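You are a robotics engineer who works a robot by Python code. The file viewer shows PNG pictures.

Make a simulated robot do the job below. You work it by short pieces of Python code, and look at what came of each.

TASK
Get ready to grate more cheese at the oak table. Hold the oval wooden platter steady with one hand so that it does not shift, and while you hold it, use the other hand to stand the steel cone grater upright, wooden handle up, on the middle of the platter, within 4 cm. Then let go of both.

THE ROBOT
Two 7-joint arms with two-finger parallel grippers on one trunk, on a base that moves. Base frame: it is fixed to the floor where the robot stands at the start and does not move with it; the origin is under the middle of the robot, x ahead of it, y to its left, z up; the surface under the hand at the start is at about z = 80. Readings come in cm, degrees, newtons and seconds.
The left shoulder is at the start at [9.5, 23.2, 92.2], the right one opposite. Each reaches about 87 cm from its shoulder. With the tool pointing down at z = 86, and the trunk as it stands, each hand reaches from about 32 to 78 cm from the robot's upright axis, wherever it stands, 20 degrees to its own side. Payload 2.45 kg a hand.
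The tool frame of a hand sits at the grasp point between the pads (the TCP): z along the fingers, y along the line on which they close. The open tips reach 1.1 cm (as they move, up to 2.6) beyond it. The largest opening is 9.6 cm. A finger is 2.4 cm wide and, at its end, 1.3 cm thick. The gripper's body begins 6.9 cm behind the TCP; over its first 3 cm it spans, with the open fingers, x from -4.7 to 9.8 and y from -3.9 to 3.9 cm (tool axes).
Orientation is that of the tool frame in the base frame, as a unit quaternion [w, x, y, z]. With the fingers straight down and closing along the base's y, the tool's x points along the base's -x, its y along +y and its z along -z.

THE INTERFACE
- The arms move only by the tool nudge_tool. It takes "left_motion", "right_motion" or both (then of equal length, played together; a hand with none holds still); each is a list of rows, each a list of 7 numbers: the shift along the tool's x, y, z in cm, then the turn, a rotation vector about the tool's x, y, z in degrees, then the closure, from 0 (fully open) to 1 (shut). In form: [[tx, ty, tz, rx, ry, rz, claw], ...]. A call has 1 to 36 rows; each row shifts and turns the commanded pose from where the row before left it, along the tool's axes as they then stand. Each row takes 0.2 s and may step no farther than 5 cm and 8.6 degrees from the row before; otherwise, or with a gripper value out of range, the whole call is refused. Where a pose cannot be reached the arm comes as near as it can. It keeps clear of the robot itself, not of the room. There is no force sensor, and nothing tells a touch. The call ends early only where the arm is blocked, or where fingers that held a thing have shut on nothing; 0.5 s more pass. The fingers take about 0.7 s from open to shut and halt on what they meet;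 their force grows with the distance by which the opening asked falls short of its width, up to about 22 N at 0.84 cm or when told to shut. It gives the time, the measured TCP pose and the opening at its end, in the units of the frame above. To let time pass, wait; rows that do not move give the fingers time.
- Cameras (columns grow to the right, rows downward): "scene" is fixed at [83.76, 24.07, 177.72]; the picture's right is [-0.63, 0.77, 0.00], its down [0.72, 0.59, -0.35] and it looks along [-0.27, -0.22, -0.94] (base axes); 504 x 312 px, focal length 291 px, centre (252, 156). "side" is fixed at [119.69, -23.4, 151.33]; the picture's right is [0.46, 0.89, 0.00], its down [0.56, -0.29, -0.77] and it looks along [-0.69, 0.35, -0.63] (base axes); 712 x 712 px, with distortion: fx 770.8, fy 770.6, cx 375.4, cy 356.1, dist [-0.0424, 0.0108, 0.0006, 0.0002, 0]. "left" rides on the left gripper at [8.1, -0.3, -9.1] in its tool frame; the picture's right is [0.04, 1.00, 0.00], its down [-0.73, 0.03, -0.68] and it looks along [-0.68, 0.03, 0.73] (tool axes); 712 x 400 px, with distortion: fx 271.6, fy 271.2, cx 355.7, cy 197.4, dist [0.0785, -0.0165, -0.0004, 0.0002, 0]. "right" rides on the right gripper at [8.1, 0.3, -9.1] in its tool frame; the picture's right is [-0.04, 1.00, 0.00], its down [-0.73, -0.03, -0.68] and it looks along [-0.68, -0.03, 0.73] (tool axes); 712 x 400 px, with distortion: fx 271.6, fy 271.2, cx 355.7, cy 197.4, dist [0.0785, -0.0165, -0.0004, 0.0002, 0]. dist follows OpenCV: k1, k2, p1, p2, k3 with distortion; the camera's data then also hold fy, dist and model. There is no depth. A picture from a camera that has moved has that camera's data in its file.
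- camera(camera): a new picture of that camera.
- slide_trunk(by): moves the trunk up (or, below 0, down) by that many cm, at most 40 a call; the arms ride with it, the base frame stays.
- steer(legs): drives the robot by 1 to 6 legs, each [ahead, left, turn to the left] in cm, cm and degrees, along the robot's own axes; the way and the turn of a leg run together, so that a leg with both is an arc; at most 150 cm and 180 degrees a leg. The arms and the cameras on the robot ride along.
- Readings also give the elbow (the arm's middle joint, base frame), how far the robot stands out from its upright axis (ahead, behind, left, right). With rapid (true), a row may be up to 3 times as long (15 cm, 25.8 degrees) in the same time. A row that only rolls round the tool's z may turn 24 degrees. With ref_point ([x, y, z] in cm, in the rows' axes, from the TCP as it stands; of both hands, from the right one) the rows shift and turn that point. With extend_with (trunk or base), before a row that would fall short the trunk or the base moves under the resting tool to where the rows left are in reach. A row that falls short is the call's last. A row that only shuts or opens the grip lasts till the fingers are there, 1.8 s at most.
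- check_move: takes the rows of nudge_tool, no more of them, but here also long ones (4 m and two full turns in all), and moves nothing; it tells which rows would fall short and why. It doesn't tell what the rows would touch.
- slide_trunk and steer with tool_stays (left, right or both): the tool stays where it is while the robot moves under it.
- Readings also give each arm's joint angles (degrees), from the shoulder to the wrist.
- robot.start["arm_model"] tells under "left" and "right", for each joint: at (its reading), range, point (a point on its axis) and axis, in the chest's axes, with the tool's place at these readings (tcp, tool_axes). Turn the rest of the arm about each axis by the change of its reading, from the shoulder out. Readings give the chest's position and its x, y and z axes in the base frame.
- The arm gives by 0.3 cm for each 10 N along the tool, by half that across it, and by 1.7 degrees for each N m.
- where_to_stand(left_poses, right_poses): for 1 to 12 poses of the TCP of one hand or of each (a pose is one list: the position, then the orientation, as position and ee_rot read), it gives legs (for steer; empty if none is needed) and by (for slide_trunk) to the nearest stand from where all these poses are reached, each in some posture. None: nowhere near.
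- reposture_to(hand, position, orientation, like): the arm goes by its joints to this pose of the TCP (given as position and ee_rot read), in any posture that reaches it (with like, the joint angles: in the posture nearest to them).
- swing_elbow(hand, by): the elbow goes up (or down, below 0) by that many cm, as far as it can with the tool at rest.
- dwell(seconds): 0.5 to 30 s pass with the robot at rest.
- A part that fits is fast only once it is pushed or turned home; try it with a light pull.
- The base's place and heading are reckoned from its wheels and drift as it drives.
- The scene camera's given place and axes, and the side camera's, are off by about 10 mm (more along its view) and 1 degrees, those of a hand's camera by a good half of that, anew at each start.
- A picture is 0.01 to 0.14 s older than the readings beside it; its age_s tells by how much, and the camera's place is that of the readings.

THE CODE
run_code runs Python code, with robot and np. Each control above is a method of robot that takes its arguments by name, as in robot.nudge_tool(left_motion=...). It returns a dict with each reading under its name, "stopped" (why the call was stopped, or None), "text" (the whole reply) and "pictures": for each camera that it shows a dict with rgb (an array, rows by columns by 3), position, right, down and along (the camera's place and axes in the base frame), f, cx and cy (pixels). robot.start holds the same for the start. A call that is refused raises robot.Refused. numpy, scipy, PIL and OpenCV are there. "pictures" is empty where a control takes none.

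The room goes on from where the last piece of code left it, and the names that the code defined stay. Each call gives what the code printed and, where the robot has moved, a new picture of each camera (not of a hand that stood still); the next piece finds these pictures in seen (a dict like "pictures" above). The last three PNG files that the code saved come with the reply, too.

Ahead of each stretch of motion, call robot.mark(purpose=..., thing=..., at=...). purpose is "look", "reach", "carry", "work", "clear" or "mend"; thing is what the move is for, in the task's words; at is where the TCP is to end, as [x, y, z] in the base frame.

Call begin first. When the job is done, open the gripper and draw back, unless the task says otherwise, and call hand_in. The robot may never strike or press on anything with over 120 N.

Request:
begin()

```text
The code runs in /workdir/runs/start0.
clock: 0.0
left_position: [50.36, 20.42, 109.21]
left_ee_rot: [0.0, 0.0, 1.0, 0.001]
left_width: 9.6
left_joint angles: [161.3, 33.6, -100.7, 77.2, -52.2, 115.2, -131.7]
left_elbow: [29.24, 39.7, 115.23]
right_position: [42.52, -15.4, 110.85]
right_ee_rot: [-0.001, 0.0, 1.0, -0.001]
right_width: 9.62
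right_joint angles: [164.4, 33.1, -93.2, 87.8, -44.0, 115.2, -115.7]
right_elbow: [27.83, -39.26, 116.32]
trunk travel left (down, up): [-9.6, 47.1]
robot x, y, heading: [-0.02, -0.17, -0.4]
stands out: [55.8, 27.6, 47.3, 46.4]
chest position: [8.16, 0.13, 92.72]
chest axes: [[0.9288, -0.0001, -0.3705], [0.0, 1.0, -0.0002], [0.3705, 0.0002, 0.9288]]
at 0 s; pictures: scene, right, left, side
```

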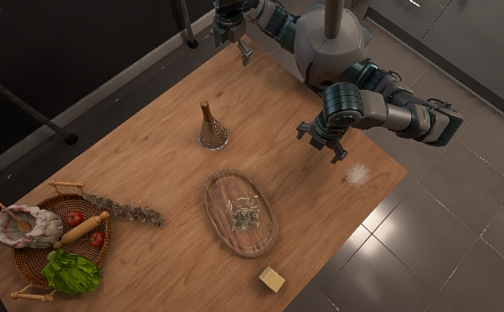

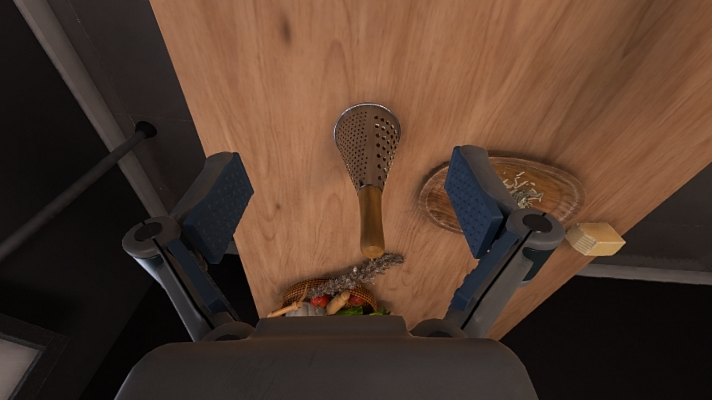

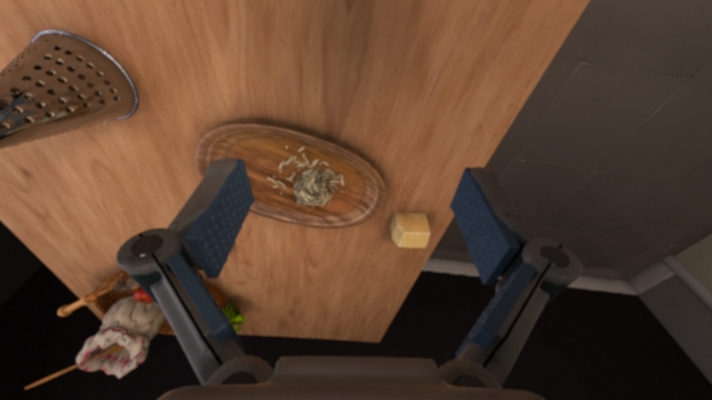

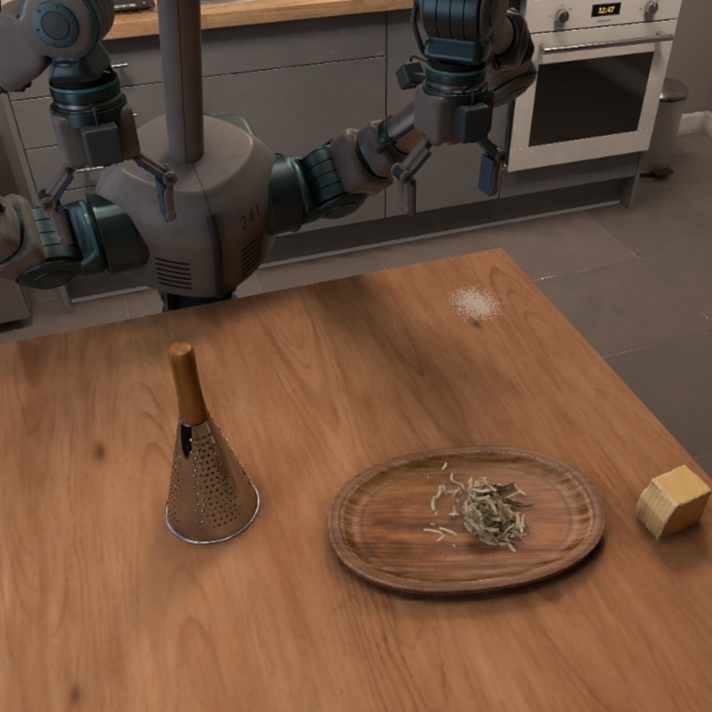

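```python
import cv2, json
from PIL import Image
S=robot.start
print(S.keys())
for k,p in S['pictures'].items():
    print(k,{a:(b if a!='rgb' else b.shape) for a,b in p.items()})
print(S['arm_model'])
def crop(p,box,s,name):
    im=Image.fromarray(p['rgb']).crop(box)
    im=im.resize((im.width*s,im.height*s),Image.BICUBIC); im.save(name)
P=S['pictures']
crop(P['side'],(310,420,712,620),3,'a.png')
crop(P['side'],(130,320,290,560),4,'b.png')
crop(P['scene'],(170,80,310,300),5,'c.png')
```

```text
dict_keys(['stopped', 'text', 'clock', 'left_position', 'left_ee_rot', 'left_width', 'left_joint angles', 'left_elbow', 'right_position', 'right_ee_rot', 'right_width', 'right_joint angles', 'right_elbow', 'trunk travel left (down, up)', 'robot x, y, heading', 'stands out', 'chest position', 'chest axes', 'pictures', 'arm_model'])
scene {'position': array([ 83.76,  24.07, 177.72]), 'right': array([-0.6348,  0.7727,  0.    ]), 'down': array([ 0.7234,  0.5943, -0.3513]), 'along': array([-0.2715, -0.223 , -0.9362]), 'f': 290.6, 'cx': 252.0, 'cy': 156.0, 'age_s': 0.081, 'rgb': (312, 504, 3)}
right {'position': array([ 34.42, -14.96, 119.93]), 'right': array([3.960e-02, 9.992e-01, 2.000e-04]), 'down': array([ 0.734 , -0.0293,  0.6785]), 'along': array([ 0.6779, -0.0267, -0.7346]), 'f': 271.6, 'cx': 355.7, 'cy': 197.4, 'fy': 271.2, 'dist': array([ 0.0785, -0.0165, -0.0004,  0.0002,  0.    ]), 'model': 'radial', 'age_s': 0.104, 'rgb': (400, 712, 3)}
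left {'position': array([ 42.43,  20.26, 118.2 ]), 'right': array([-4.090e-02,  9.992e-01,  4.000e-04]), 'down': array([0.7343, 0.0297, 0.6782]), 'along': array([ 0.6776,  0.0279, -0.7349]), 'f': 271.6, 'cx': 355.7, 'cy': 197.4, 'fy': 271.2, 'dist': array([ 0.0785, -0.0165, -0.0004,  0.0002,  0.    ]), 'model': 'radial', 'age_s': 0.075, 'rgb': (400, 712, 3)}
side {'position': array([119.69, -23.4 , 151.33]), 'right': array([0.4555, 0.8902, 0.    ]), 'down': array([ 0.5634, -0.2883, -0.7742]), 'along': array([-0.6892,  0.3527, -0.6329]), 'f': 770.8, 'cx': 375.4, 'cy': 356.1, 'fy': 770.6, 'dist': array([-0.0424,  0.0108,  0.0006,  0.0002,  0.    ]), 'model': 'radial', 'age_s': 0.084, 'rgb': (712, 712, 3)}
{'left': {'at': [161.34, 33.58, -100.74, 77.23, -52.25, 115.24, -131.66], 'range': [[-66.0, 170.0], [-23.0, 147.0], [-147.0, 147.0], [2.0, 144.0], [-164.0, 164.0], [-115.0, 115.0], [-172.0, 172.0]], 'point': [[1.45, 16.12, -0.03], [1.45, 23.22, -0.03], [4.15, 28.91, 8.12], [11.5, 39.71, 28.51], [16.07, 35.05, 36.84], [24.63, 20.48, 50.21], [26.69, 20.49, 45.11]], 'axis': [[0.0001, -1.0, -0.0002], [-0.9492, -0.0001, 0.3145], [-0.262, -0.553, -0.7909], [0.9002, 0.1555, -0.4069], [-0.3973, 0.676, -0.6206], [0.6923, 0.6647, 0.2809], [-0.3755, -0.0006, 0.9268]], 'slides': [False, False, False, False, False, False, False], 'tcp': [32.39, 20.49, 31.06], 'tool_axes': [[-0.9268, 0.0001, -0.3755], [-0.0001, 1.0, 0.0005], [0.3755, 0.0006, -0.9268]]}, 'right': {'at': [164.42, 33.06, -93.17, 87.78, -44.0, 115.2, -115.74], 'range': [[-66.0, 170.0], [-23.0, 147.0], [-147.0, 147.0], [2.0, 144.0], [-164.0, 164.0], [-115.0, 115.0], [-172.0, 172.0]], 'point': [[1.45, -16.16, -0.03], [1.45, -23.26, -0.03], [3.72, -28.88, 8.29], [9.62, -39.44, 29.27], [12.34, -32.94, 37.16], [16.76, -15.38, 48.84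], [18.82, -15.38, 43.74]], 'axis': [[0.0001, -1.0, -0.0002], [0.9648, 0.0001, -0.2631], [0.2205, -0.5457, 0.8085], [-0.9554, 0.0462, 0.2917], [0.2049, 0.8149, 0.5421], [-0.835, 0.4345, -0.3376], [0.3749, 0.0, -0.9271]], 'slides': [False, False, False, False, False, False, False], 'tcp': [24.5, -15.38, 29.68], 'tool_axes': [[-0.9271, 0.0003, -0.3749], [0.0003, 1.0, 0.0001], [0.3749, 0.0, -0.9271]]}}
at 0 s; pictures: a.png, b.png, c.png
```

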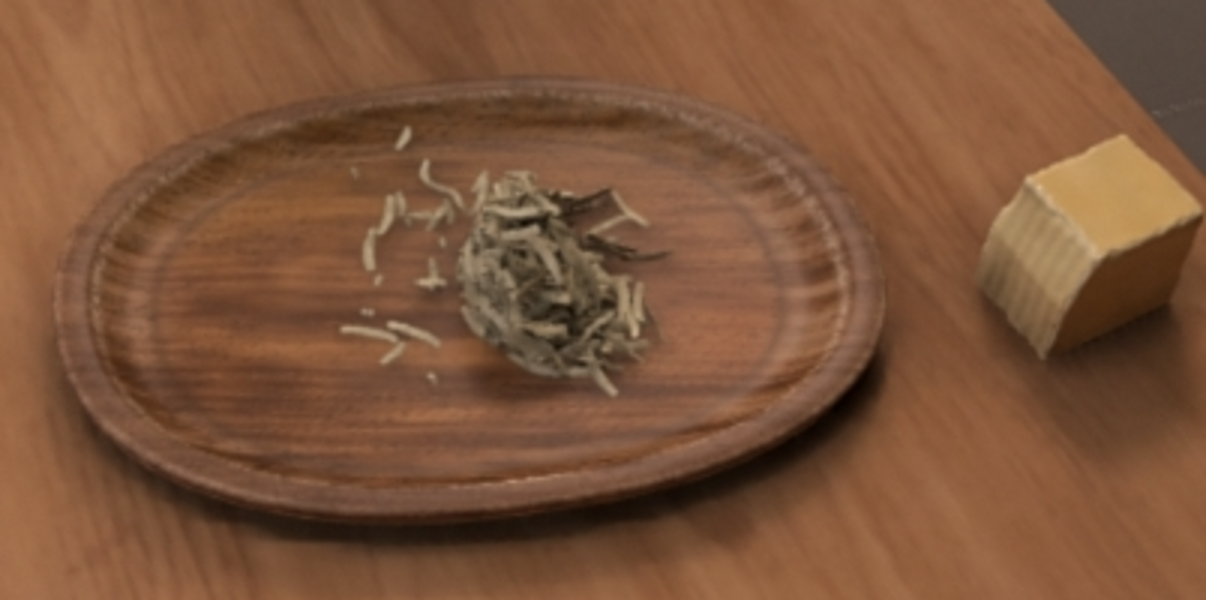

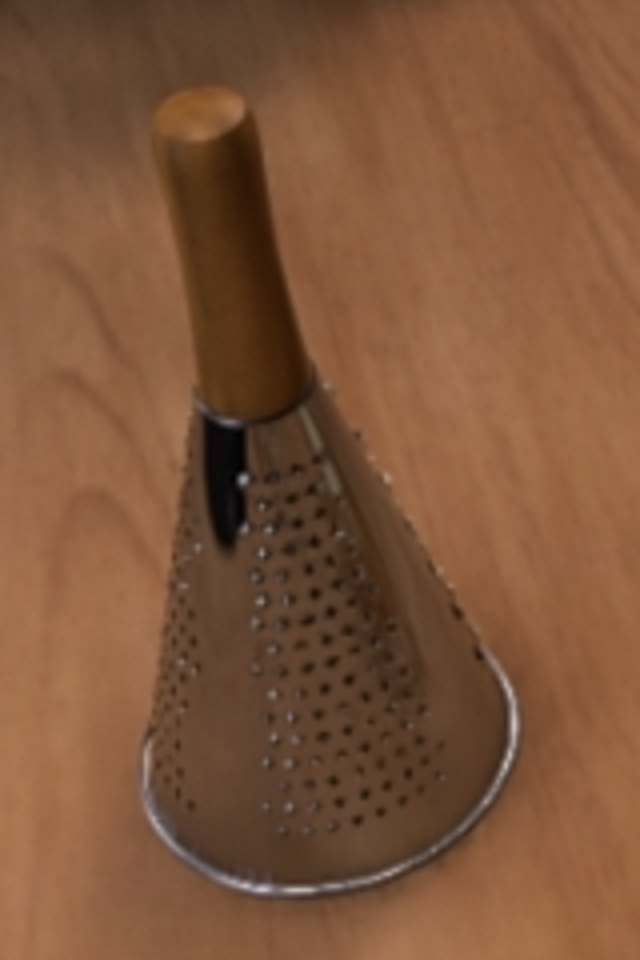

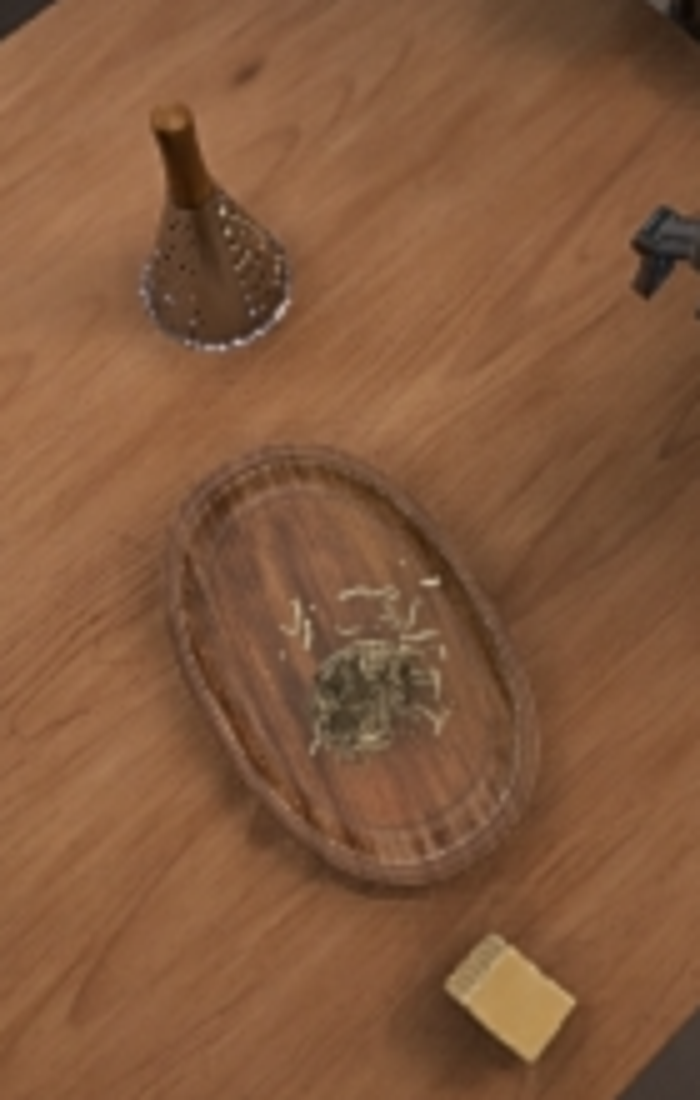

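```python
def ray(p,u,v):
    K=np.array([[p['f'],0,p['cx']],[0,p.get('fy',p['f']),p['cy']],[0,0,1.]])
    d=np.array(p.get('dist',np.zeros(5)),float)
    x,y=cv2.undistortPoints(np.array([[[u,v]]],float),K,d)[0,0]
    r=x*np.array(p['right'])+y*np.array(p['down'])+np.array(p['along'])
    return np.array(p['position'],float), r/np.linalg.norm(r)
def onz(p,u,v,z):
    o,r=ray(p,u,v); return o+r*(z-o[2])/r[2]
def proj(p,X):
    X=np.atleast_2d(np.array(X,float))-p['position']
    R=np.array([p['right'],p['down'],p['along']])
    c=X@R.T
    K=np.array([[p['f'],0,p['cx']],[0,p.get('fy',p['f']),p['cy']],[0,0,1.]])
    d=np.array(p.get('dist',np.zeros(5)),float)
    return cv2.projectPoints(c,np.zeros(3),np.zeros(3),K,d)[0][:,0]
def tri(obs):
    A=np.zeros((3,3));b=np.zeros(3);rs=[]
    for p,u,v in obs:
        o,r=ray(p,u,v);M=np.eye(3)-np.outer(r,r);A+=M;b+=M@o;rs.append((o,M))
    X=np.linalg.solve(A,b)
    return X,[round(float(np.linalg.norm(M@(X-o))),2) for o,M in rs]
crop(P['right'],(300,80,440,280),5,'a.png')
crop(P['left'],(180,100,450,270),4,'b.png')
crop(P['right'],(400,130,650,280),4,'c.png')
print('handle top',tri([(P['side'],130+200/4,320+113/4),(P['scene'],170+172/5,80+117/5),(P['right'],373,252)]))
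print('knot',tri([(P['side'],99,452),(P['scene'],170+247/5,80+73/5),(P['right'],286,31)]))
```

```text
handle top (array([ 58.03611184, -14.12075685, 103.4940555 ]), [0.63, 0.74, 0.52])
knot (array([ 43.16173015, -24.3715645 ,  79.96536392]), [0.53, 1.05, 0.7])
at 0 s; pictures: a.png, b.png, c.png
```

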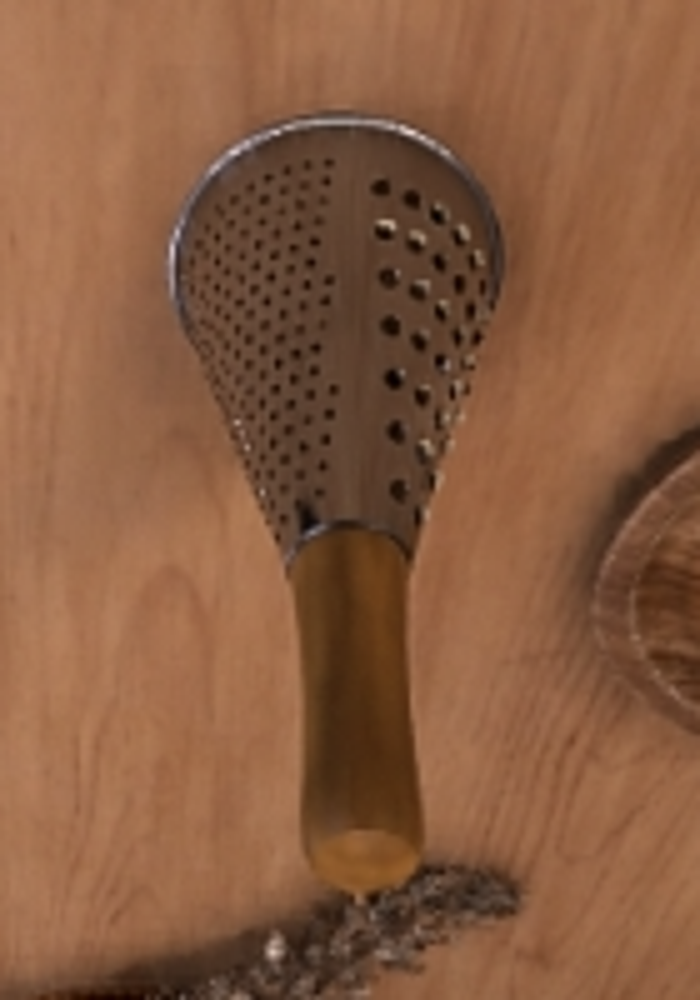

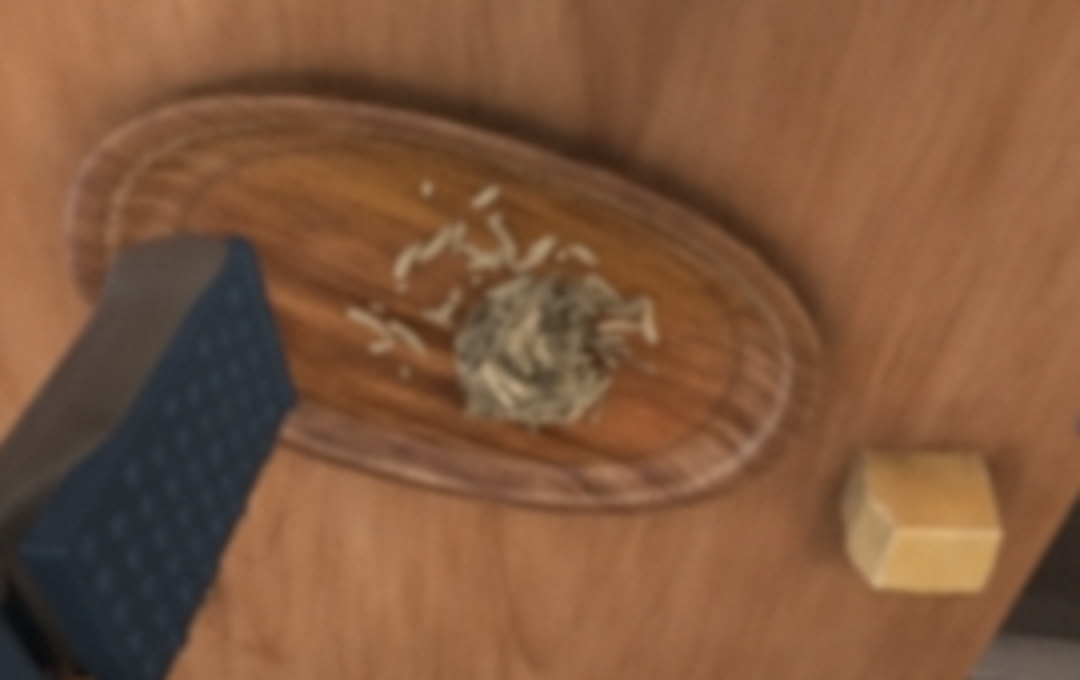

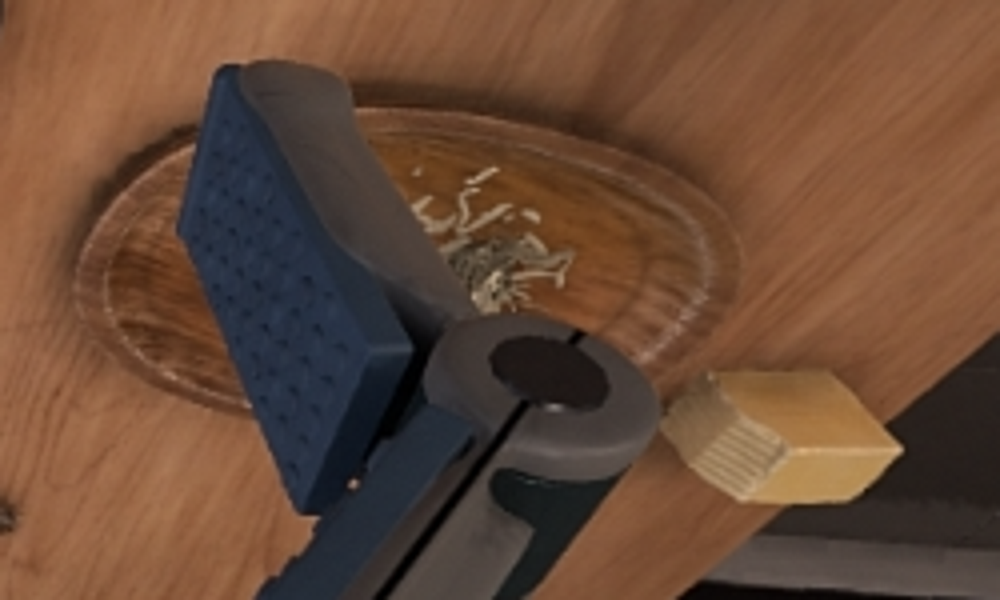

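```python
def ortho(p,z,x0=30,x1=110,y0=-40,y1=50,s=10):
    xs=np.arange(x1,x0,-1/s); ys=np.arange(y1,y0,-1/s)
    X,Y=np.meshgrid(xs,ys,indexing='ij')
    pts=np.stack([X,Y,np.full_like(X,z)],-1).reshape(-1,3)
    uv=projf(p,pts).reshape(X.shape+(2,)).astype(np.float32)
    return cv2.remap(p['rgb'],uv[...,0],uv[...,1],cv2.INTER_CUBIC)
def projf(p,X):
    X=np.atleast_2d(np.array(X,float))-p['position']
    c=X@np.array([p['right'],p['down'],p['along']]).T
    x=c[:,0]/c[:,2];y=c[:,1]/c[:,2]
    k1,k2,p1,p2,k3=p.get('dist',np.zeros(5))
    r2=x*x+y*y
    g=1+k1*r2+k2*r2*r2+k3*r2**3
    xd=x*g+2*p1*x*y+p2*(r2+2*x*x); yd=y*g+p1*(r2+2*y*y)+2*p2*x*y
    uv=np.stack([p['f']*xd+p['cx'],p.get('fy',p['f'])*yd+p['cy']],-1)
    uv[(c[:,2]<=0)|(r2>3.5)]=-100
    return uv
O={k:ortho(P[k],80) for k in P}
Image.fromarray(np.vstack([np.hstack([O['scene'],O['side']]),np.hstack([O['left'],O['right']])])).save('a.png')
```

```text
at 0 s; pictures: a.png
```

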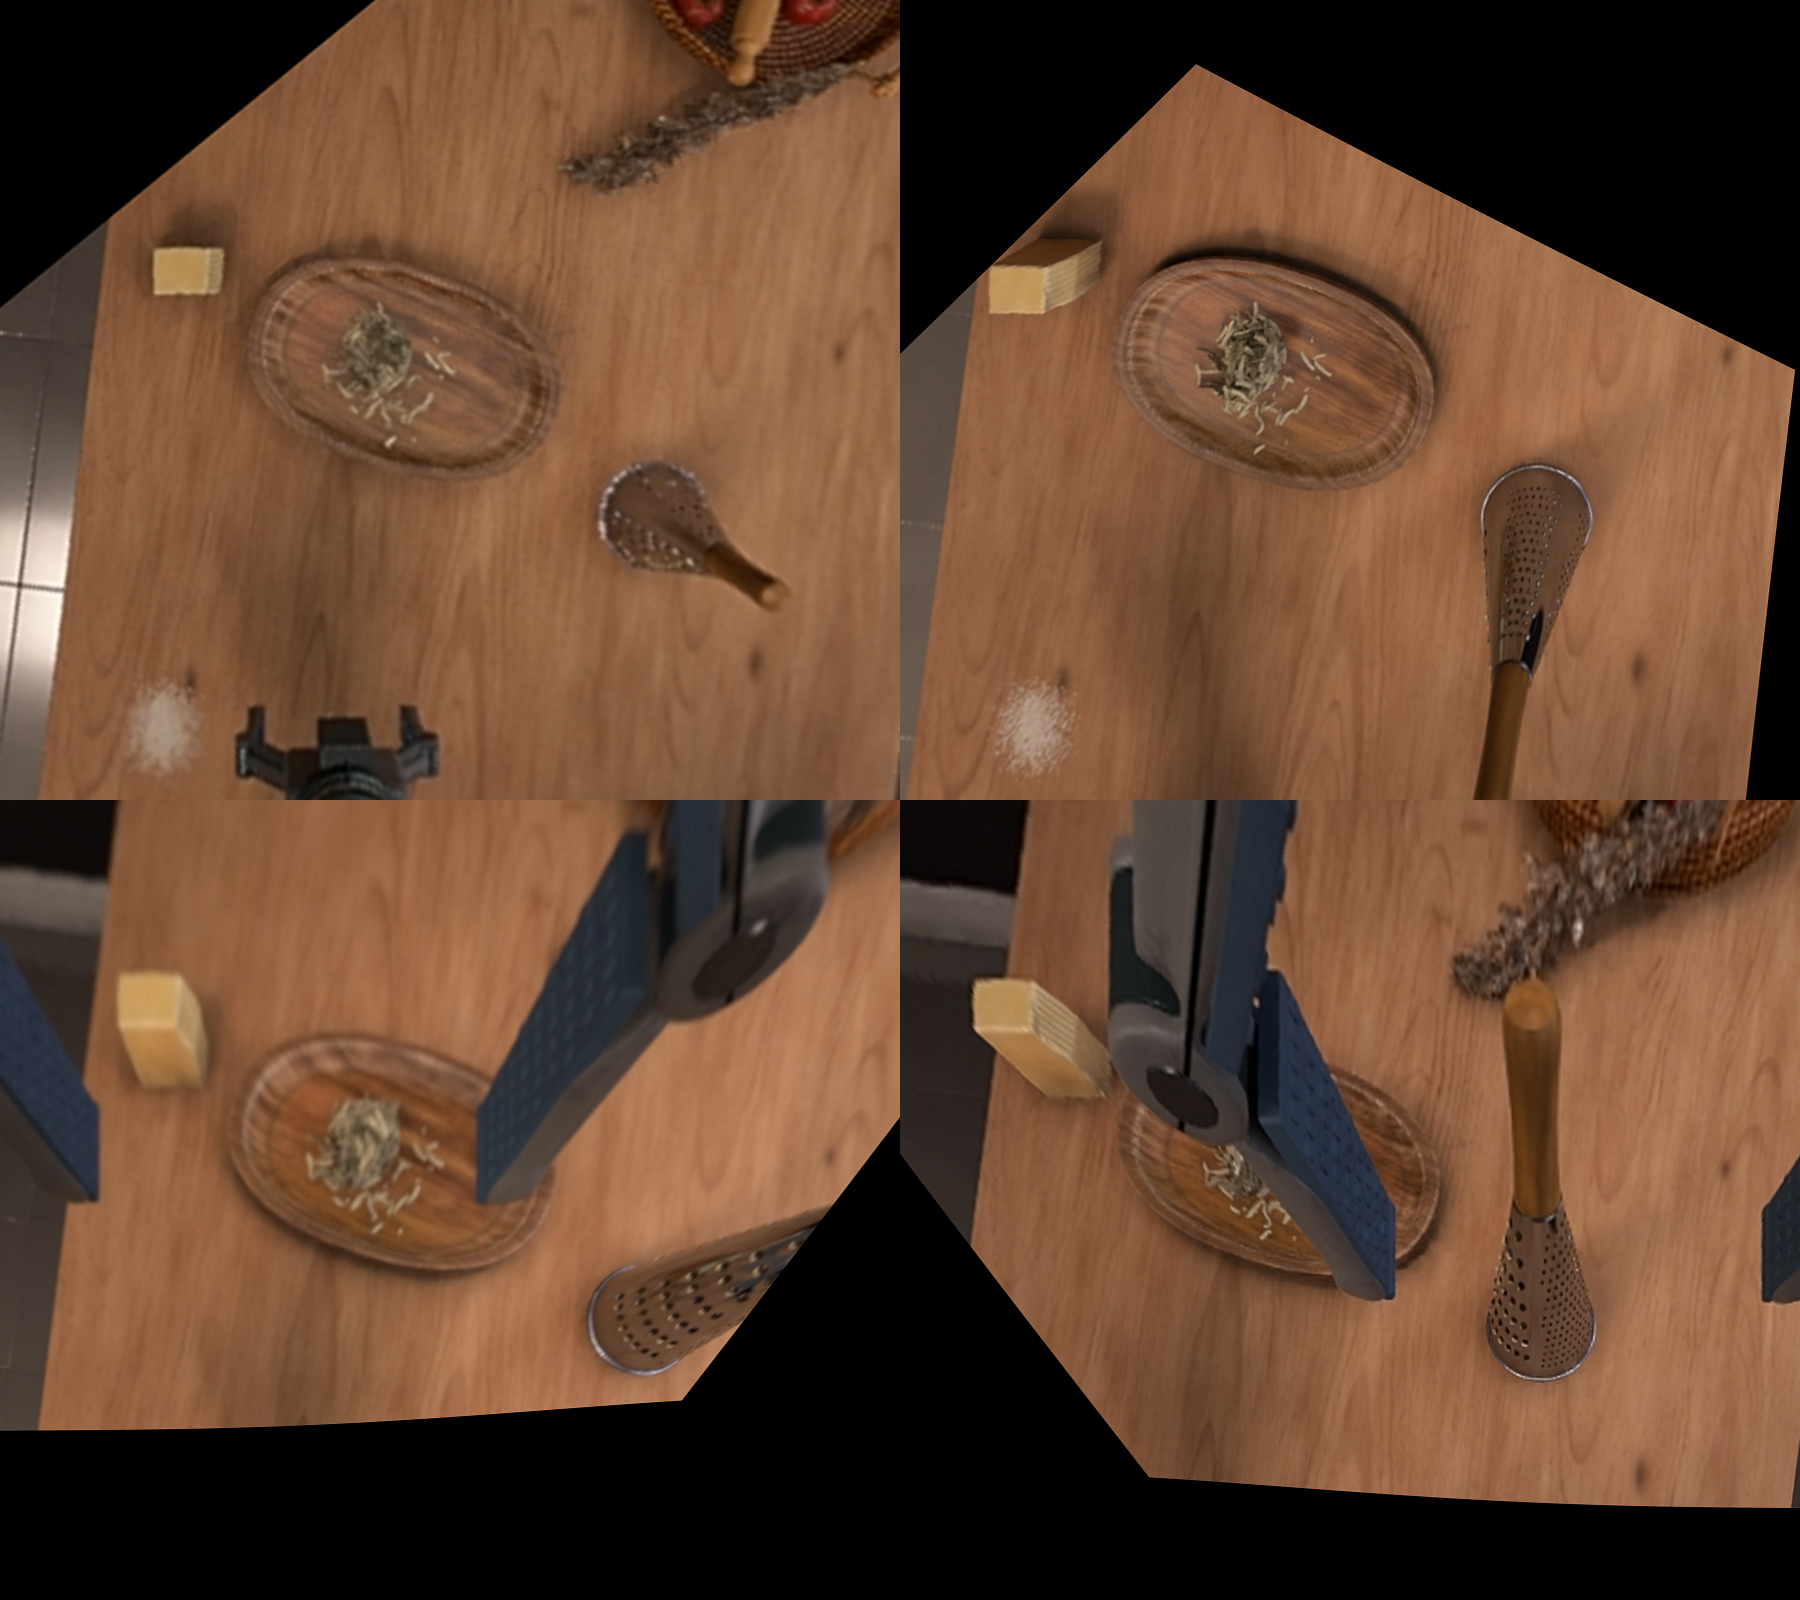

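```python
from scipy.optimize import least_squares
from scipy.spatial.transform import Rotation as Rot
def hp(im):
    g=cv2.cvtColor(im,cv2.COLOR_RGB2GRAY).astype(np.float32)
    return cv2.GaussianBlur(g,(0,0),2.2)-cv2.GaussianBlur(g,(0,0),9)
H={k:hp(O[k]) for k in O}
def woodmask(im):
    f=cv2.GaussianBlur(im,(0,0),1.5).astype(float)
    r,g,b=f[...,0],f[...,1],f[...,2]
    return ((r>95)&(g/np.maximum(r,1)>0.58)&(g/np.maximum(r,1)<0.76)&(b/np.maximum(r,1)>0.33)&(b/np.maximum(r,1)<0.56))
M={k:woodmask(O[k])&(np.abs(H[k])<14) for k in O}
for k in M:
    m=M[k].astype(np.uint8)
    cv2.ellipse(m,(390,365),(190,130),18,0,360,0,-1); cv2.circle(m,(645,520),70,0,-1); cv2.rectangle(m,(70,160),(235,320),0,-1)
    M[k]=m
matches=[]
h=35;sr=28
for r in range(70,740,35):
  for c in range(70,840,35):
    if not M['side'][r-h:r+h,c-h:c+h].all(): continue
    T=H['side'][r-h:r+h,c-h:c+h]
    ob={'side':(r,c)}
    for k in ['scene','left','right']:
        if r-h-sr<0 or c-h-sr<0: continue
        W=H[k][r-h-sr:r+h+sr,c-h-sr:c+h+sr]
        if W.shape!=(2*(h+sr),)*2: continue
        N=cv2.matchTemplate(W,T,cv2.TM_CCOEFF_NORMED)
        _,mx,_,(j,i)=cv2.minMaxLoc(N)
        if mx<0.72 or not(2<i<2*sr-2 and 2<j<2*sr-2): continue
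        rr,cc=r+i-sr,c+j-sr
        if M[k][rr-h:rr+h,cc-h:cc+h].mean()<0.99: continue
        ob[k]=(rr,cc)
    if len(ob)>1: matches.append(ob)
print(len(matches))
for k in ['scene','left','right']:
    print(k,[(m['side'],(m[k][0]-m['side'][0],m[k][1]-m['side'][1])) for m in matches if k in m][::3])
```

```text
92
scene [((140, 315), (10, 17)), ((175, 350), (9, 17)), ((350, 665), (1, 14)), ((385, 140), (7, 24)), ((385, 700), (-1, 14)), ((420, 105), (7, 25)), ((420, 770), (-2, 14)), ((455, 175), (6, 24)), ((490, 140), (6, 25)), ((490, 770), (-4, 15)), ((525, 210), (3, 25)), ((525, 315), (2, 22)), ((560, 175), (3, 25)), ((560, 280), (2, 23)), ((560, 385), (1, 22)), ((560, 490), (-1, 20)), ((595, 210), (2, 25)), ((595, 420), (0, 21)), ((595, 525), (-1, 19)), ((630, 385), (0, 22)), ((630, 490), (-2, 21)), ((665, 385), (-5, 24)), ((665, 490), (-3, 21)), ((700, 455), (-3, 22)), ((700, 805), (-7, 17)), ((735, 525), (-4, 21)), ((735, 735), (-6, 18))]
left [((140, 315), (6, 4)), ((175, 350), (5, 4)), ((350, 700), (2, 4)), ((385, 665), (3, 4)), ((385, 770), (-19, 6)), ((455, 105), (6, 7)), ((490, 105), (6, 7)), ((490, 210), (6, 6)), ((525, 140), (5, 7)), ((525, 245), (5, 6)), ((560, 105), (6, 7)), ((560, 210), (4, 7)), ((560, 315), (5, 6)), ((560, 420), (4, 5)), ((560, 525), (-1, 5))]
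right [((350, 700), (13, 3)), ((385, 770), (13, 0)), ((420, 735), (13, 1)), ((455, 140), (9, 14)), ((455, 805), (12, -1)), ((490, 245), (12, 12)), ((525, 210), (13, 12)), ((525, 315), (12, 11)), ((560, 245), (11, 12)), ((560, 350), (11, 11)), ((560, 455), (10, 9)), ((560, 770), (9, 1)), ((595, 350), (10, 11)), ((595, 455), (10, 9)), ((595, 770), (8, 1)), ((630, 385), (6, 11)), ((630, 490), (9, 8)), ((630, 805), (7, 1))]
at 0 s; pictures: none, as the robot has not moved
```

```python
names=['scene','side','left','right']
tracks=[]
for m in matches:
    ob={k:projf(P[k],[110-rc[0]/10,50-rc[1]/10,80])[0] for k,rc in m.items()}
    tracks.append((True,ob,np.array([110-m['side'][0]/10,50-m['side'][1]/10,80])))
free={
 'shred':{'side':(310+404/3,420+138/3),'scene':(170+430/5,80+583/5),'left':(180+485/4,100+197/4),'right':(400+482/4,130+177/4)},
 'dot':{'side':(310+354/3,420+172/3),'scene':(170+402/5,80+563/5),'left':(180+427/4,100+188/4),'right':(400+417/4,130+173/4)},
 'dot2':{'side':(310+432/3,420+377/3),'scene':(170+283/5,80+655/5),'left':(180+405/4,100+372/4)},
 'top':{'side':(130+200/4,320+113/4),'scene':(170+172/5,80+117/5),'right':(300+364/5,80+860/5)},
 'ch1':{'side':(310+1123/3,420+135/3),'scene':(170+577/5,80+1001/5),'left':(180+1002/4,100+532/4),'right':(400+903/4,130+450/4)},
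 'ch2':{'side':(310+1027/3,420+181/3),'scene':(170+512/5,80+948/5),'left':(180+897/4,100+530/4),'right':(400+792/4,130+451/4)},
}
for n,ob in free.items():
    ob={k:np.array(v)-0.5 for k,v in ob.items()}
    tracks.append((False,ob,tri([(P[k],*v) for k,v in ob.items()])[0]))
def adj(p,d):
    q=dict(p); R=np.array([p['right'],p['down'],p['along']]).T
    q['position']=np.array(p['position'])+R@d[:3]
    R2=R@Rot.from_rotvec(np.radians(d[3:])).as_matrix()
    q['right'],q['down'],q['along']=R2.T
    return q
sig={'scene':[.7,.7,1.2,.6,.6,.6],'side':[.7,.7,1.2,.6,.6,.6],'left':[.35,.35,.6,.35,.35,.35],'right':[.35,.35,.6,.35,.35,.35]}
idx={k:[i for i,t in enumerate(tracks) if k in t[1]] for k in names}
uvs={k:np.array([tracks[i][1][k] for i in idx[k]]) for k in names}
pl=np.array([t[0] for t in tracks])
def res(x):
    X=x[25:].reshape(-1,3);out=[]
    for j,k in enumerate(names):
        d=x[6*j:6*j+6]
        out+= [d/np.array(sig[k]), ((projf(adj(P[k],d),X[idx[k]])-uvs[k])/0.6).ravel()]
    out+=[(X[pl,2]-x[24])/0.02,[(x[24]-80)/1.0]]
    return np.concatenate(out)
x0=np.concatenate([np.zeros(24),[80],np.concatenate([t[2] for t in tracks])])
sol=least_squares(res,x0,loss='soft_l1',f_scale=2,max_nfev=60)
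D={k:sol.x[6*j:6*j+6] for j,k in enumerate(names)}
np.set_printoptions(precision=2,suppress=True)
print(D,sol.x[24],np.sqrt(np.median(sol.fun**2)))
for n,X in zip(free,sol.x[25:].reshape(-1,3)[-len(free):]): print(n,X)
C={k:adj(P[k],D[k]) for k in names}
O2={k:ortho(C[k],82,55,90,-12,32,20) for k in P}
Image.fromarray(np.vstack([np.hstack([O2['scene'],O2['side']]),np.hstack([O2['left'],O2['right']])])).save('a.png')
def overlay(p,pts,box,s,name,col=(0,255,0),r=2):
    im=Image.fromarray(p['rgb']).crop(box); im=np.array(im.resize((im.width*s,im.height*s),Image.BICUBIC))
    for u,v in projf(p,pts): cv2.circle(im,(int(round((u+.5-box[0])*s)),int(round((v+.5-box[1])*s))),r,col,-1)
    if name: Image.fromarray(im).save(name)
    return im
pts=[]
for hnd in ['left','right']:
    t=np.array(S[hnd+'_position'])
    for sy in (-4.8,4.8):
        for sx in (-1.2,1.2): pts.append(t+[sx,sy,-1.1])
overlay(C['side'],pts,(0,100,540,260),3,'b.png'); overlay(C['scene'],pts,(200,10,370,180),6,'c.png');
```

```text
{'scene': array([ 0.33,  0.02, -1.32, -0.34,  0.6 ,  0.3 ]), 'side': array([-0.57,  0.3 ,  0.89,  0.02, -0.12, -0.31]), 'left': array([-0.03, -0.29,  0.1 ,  0.14,  0.05,  0.13]), 'right': array([ 0.08,  0.45, -0.07,  0.06, -0.06, -0.22])} 79.55242942156833 0.17389582434735948
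shred [65.89 12.69 81.35]
dot [66.04 10.3  80.67]
dot2 [75.95  7.96 80.49]
top [ 57.83 -14.12 103.44]
ch1 [80.98 35.75 84.86]
ch2 [81.05 30.86 84.82]
at 0 s; pictures: a.png, b.png, c.png
```

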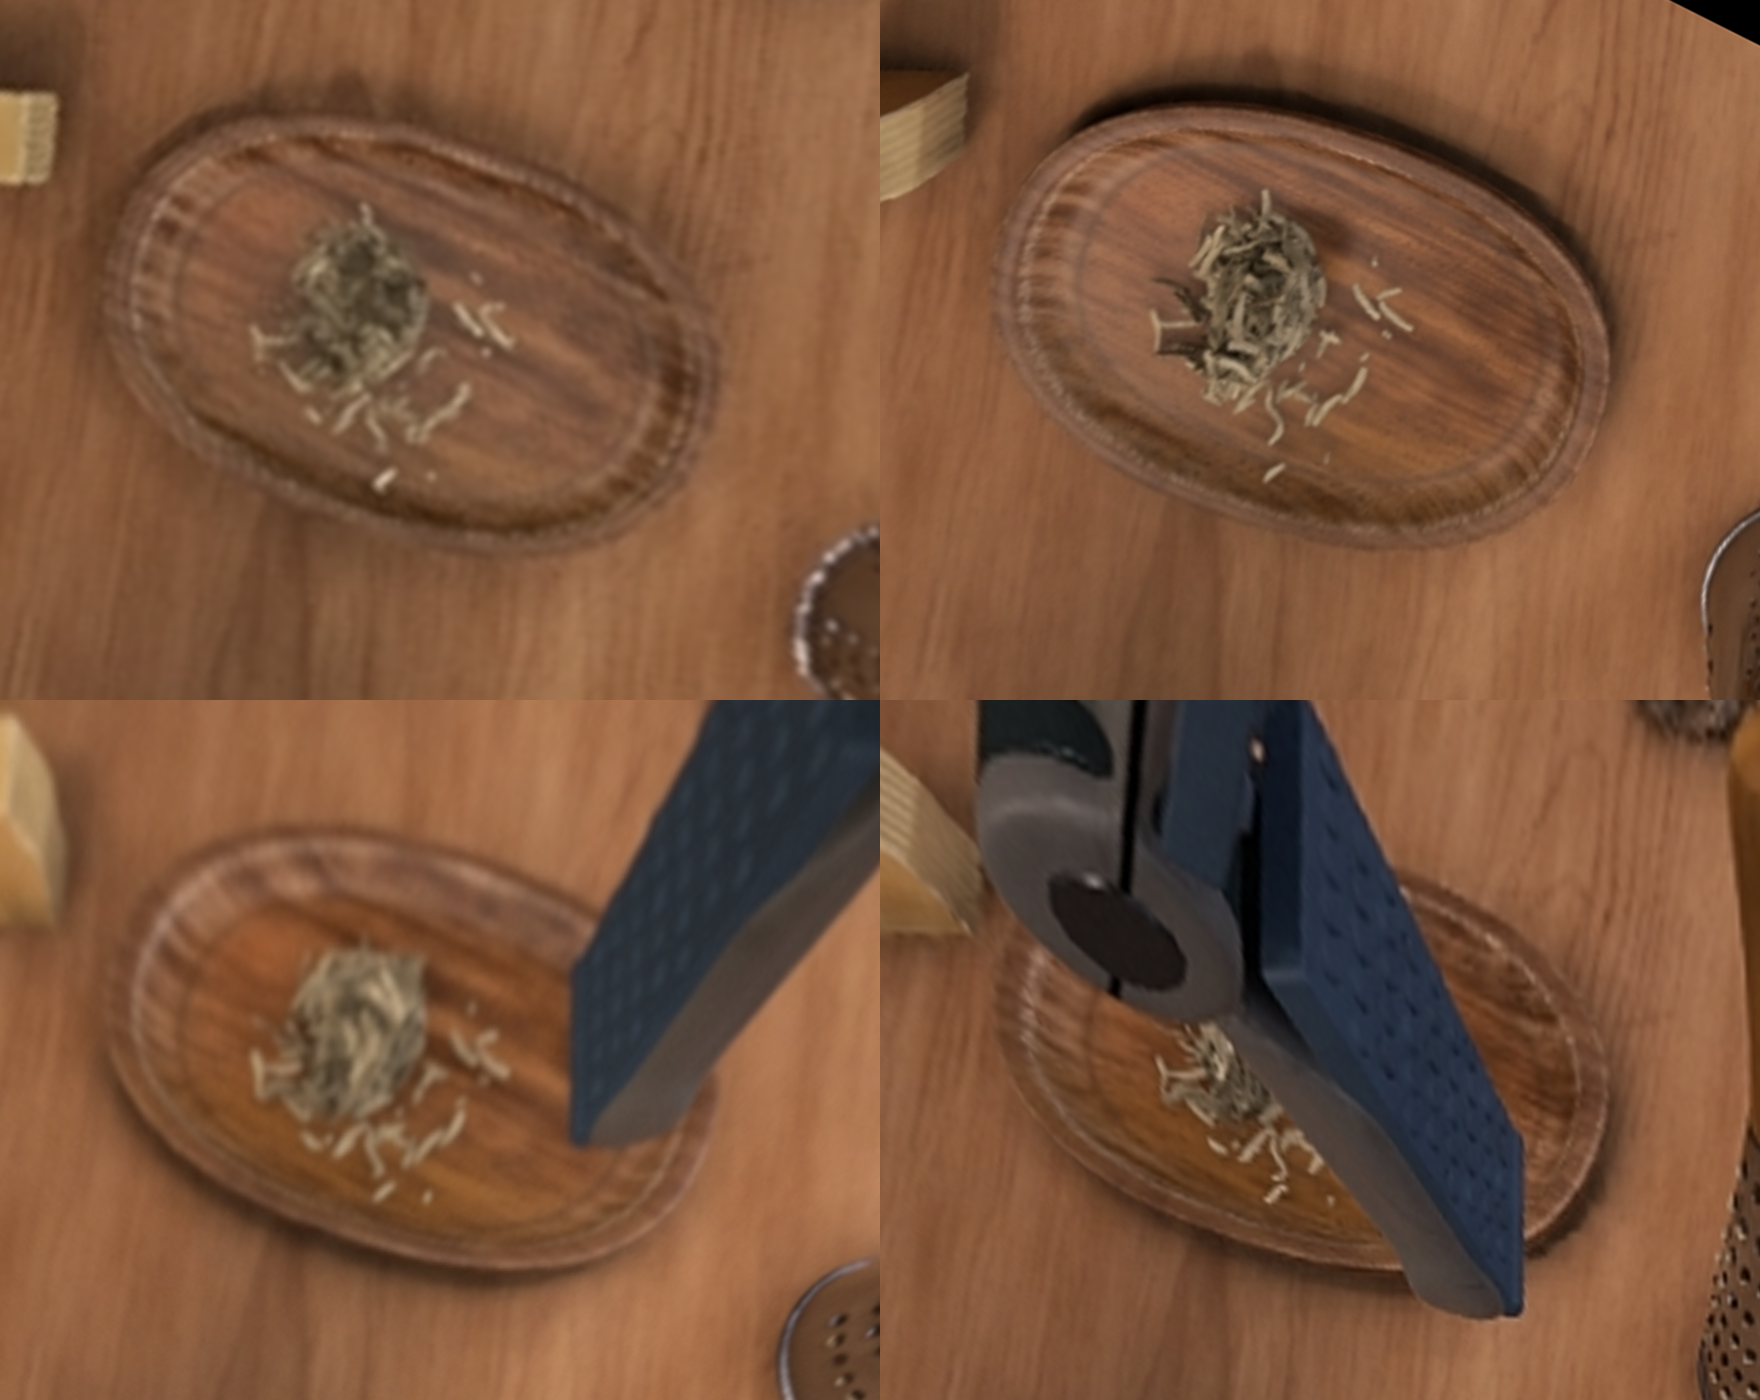

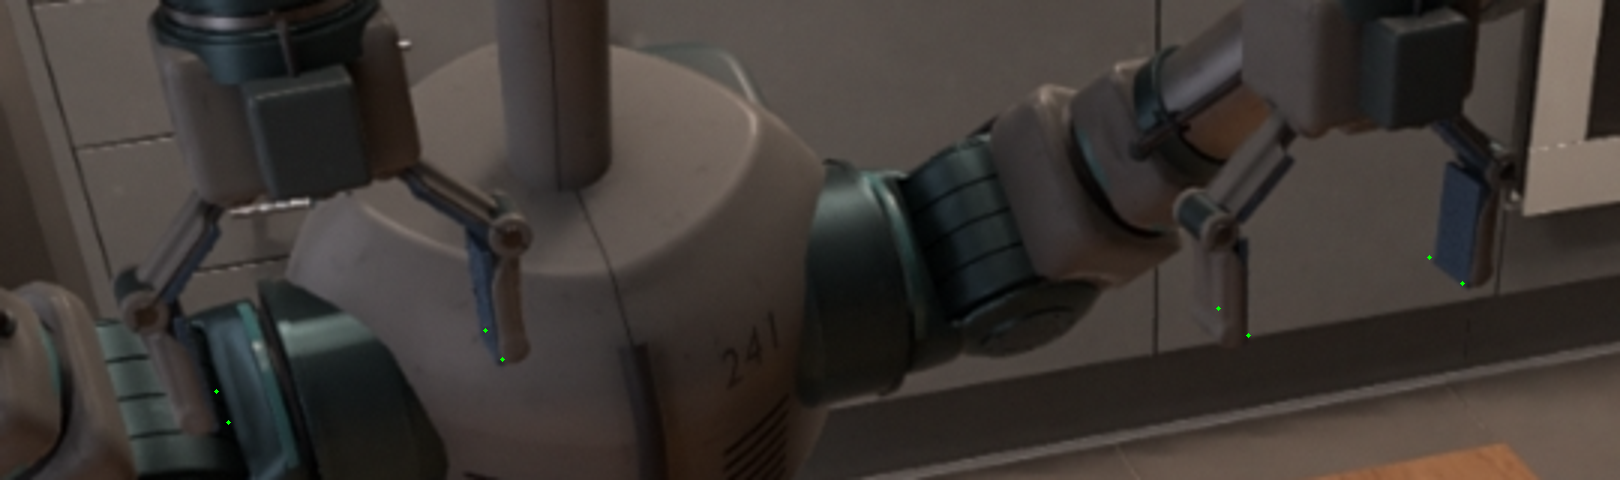

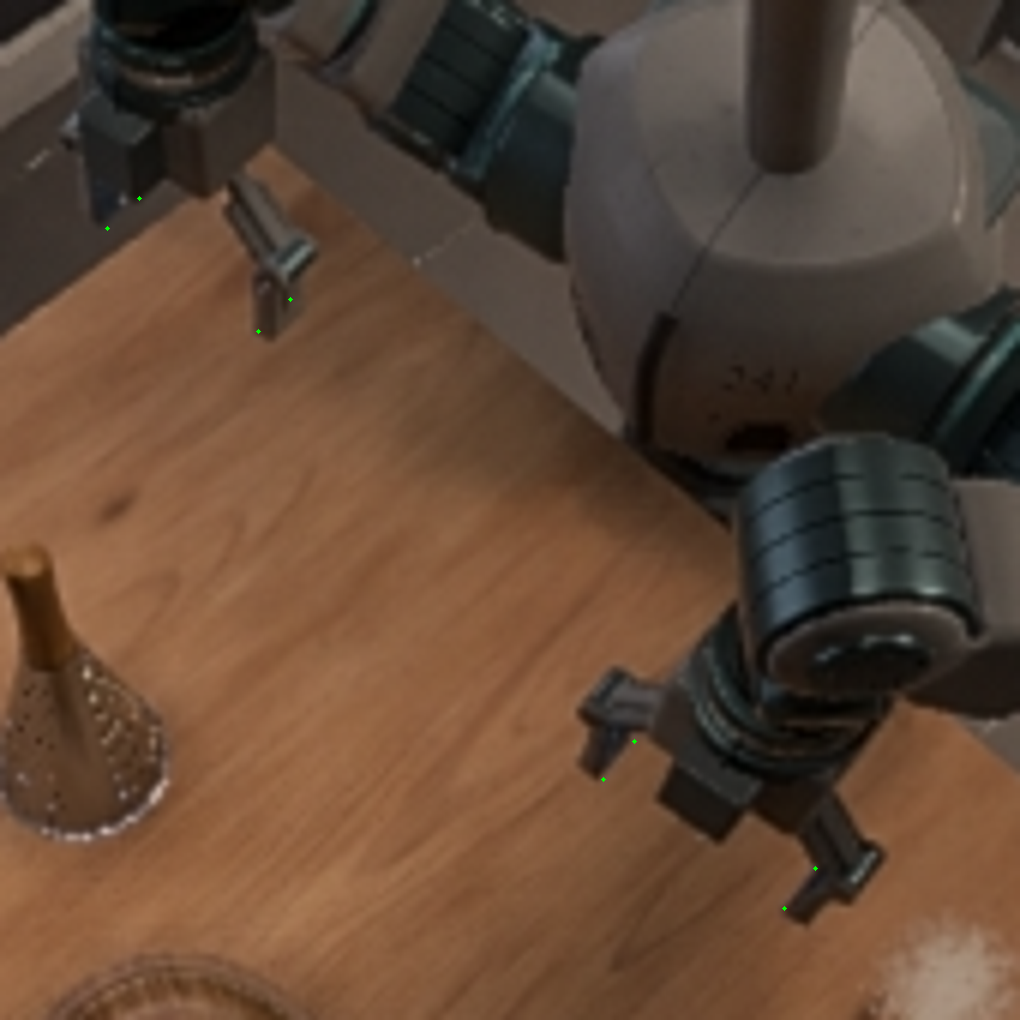

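```python
# grater base ring
gb={'side':[(130+u/4,320+v/4) for u,v in [(146,770),(155,820),(195,863),(250,886),(310,891),(380,877),(450,838),(500,780),(514,720),(500,675)]],
    'right':[(300+u/5,80+v/5) for u,v in [(175,270),(190,210),(230,160),(280,132),(340,121),(400,130),(460,168),(495,225),(500,270)]]}
def rg(x):
    return np.array([np.linalg.norm(onz(C[k],u-.5,v-.5,x[2])[:2]-x[:2])-x[3] for k in gb for u,v in gb[k]])
s=least_squares(rg,[58,-14,80,5.5]);print('ring',s.x,np.abs(s.fun).max())
print('collar',tri([(C['side'],130+255/4-.5,320+390/4-.5),(C['right'],300+350/5-.5,80+572/5-.5)]))
# platter: inner edge of flat rim (bright line), from ortho picture at z=82
def o2uv(k,c,r): return projf(C[k],[90-r/20,32-c/20,82])[0]
inner={'side':[(c-880,r) for c,r in [(1018,290),(1030,230),(1070,175),(1130,140),(1220,131),(1330,157),(1420,187),(1500,232),(1560,295),(1583,365),(1565,440),(1520,497),(1440,528),(1350,527),(1250,500),(1150,458),(1060,392)]],
 'left':[(c,r-700) for c,r in [(135,1000),(145,945),(180,895),(240,858),(320,848),(150,1060),(200,1135),(300,1195),(420,1238),(520,1247),(600,1228),(660,1180)]],
 'right':[(c-880,r-700) for c,r in [(1025,1000),(1045,1085),(1110,1160),(1200,1205),(1300,1237),(1480,925),(1540,975),(1577,1060),(1572,1130),(1540,1185)]],
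 'scene':[(135,280),(150,225),(185,175),(250,138),(340,133),(450,158),(570,200),(660,280),(697,370),(680,440),(630,500),(530,535),(420,522),(300,478),(190,415),(148,350)]}
iu={k:[o2uv(k,*q) for q in v] for k,v in inner.items()}
def se(x,X):
    a=np.radians(x[3]); d=X[:2]-x[:2]
    l=d@[np.sin(a),np.cos(a)]; w=d@[np.cos(a),-np.sin(a)]
    return ((abs(l/x[4])**x[6]+abs(w/x[5])**x[6])**(1/x[6])-1)*np.hypot(l,w)
s2=least_squares(lambda x:np.array([se(x,onz(C[k],u,v,x[2])) for k in iu for u,v in iu[k]]),[73,11.3,81.7,20,14.5,9,2.3])
print('platter',s2.x,np.abs(s2.fun).max()); PL=s2.x
def rim(t,off=0,z=None,x=None):
    x=PL if x is None else x
    a=np.radians(x[3]); L=np.array([np.sin(a),np.cos(a)]); W=np.array([np.cos(a),-np.sin(a)])
    def f(t):
        c,s_=np.cos(t),np.sin(t); r=(abs(c/x[4])**x[6]+abs(s_/x[5])**x[6])**(-1/x[6]); return x[:2]+r*(c*L+s_*W)
    p=f(t); d=f(t+1e-3)-f(t-1e-3); n=np.array([-d[1],d[0]]); n/=np.linalg.norm(n)
    if n@(p-x[:2])<0:n=-n
    return np.append(p+off*n,x[2] if z is None else z),n
for t in (0,-10,-20,-30,-40,-50): print(t,*rim(np.radians(t)))
ims=[]
for k in names:
    im=ortho(C[k],80.7,62,86,2,30,30).copy()
    cv2.circle(im,(int((30-13.7)*30),int((86-73.8)*30)),int(5.3*30),(0,255,0),1)
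    cv2.circle(im,(int((30-PL[1])*30),int((86-PL[0])*30)),4,(0,0,255),-1)
    ims.append(im)
Image.fromarray(np.vstack([np.hstack(ims[:2]),np.hstack(ims[2:])])).save('a.png')
```

```text
ring [ 57.92 -14.07  79.86   5.37] 0.07114430661843674
collar (array([ 58.07, -14.14,  94.3 ]), [0.06, 0.06])
platter [73.18 11.23 81.5  18.38 14.36  9.1   2.31] 0.37993434524649
0 [77.71 24.85 81.5 ] [0.32 0.95]
-10 [75.26 25.34 81.5 ] [0.04 1.  ]
-20 [72.79 24.97 81.5 ] [-0.32  0.95]
-30 [70.59 23.81 81.5 ] [-0.59  0.81]
-40 [68.83 22.21 81.5 ] [-0.74  0.67]
-50 [67.49 20.47 81.5 ] [-0.83  0.56]
at 0 s; pictures: a.png
```

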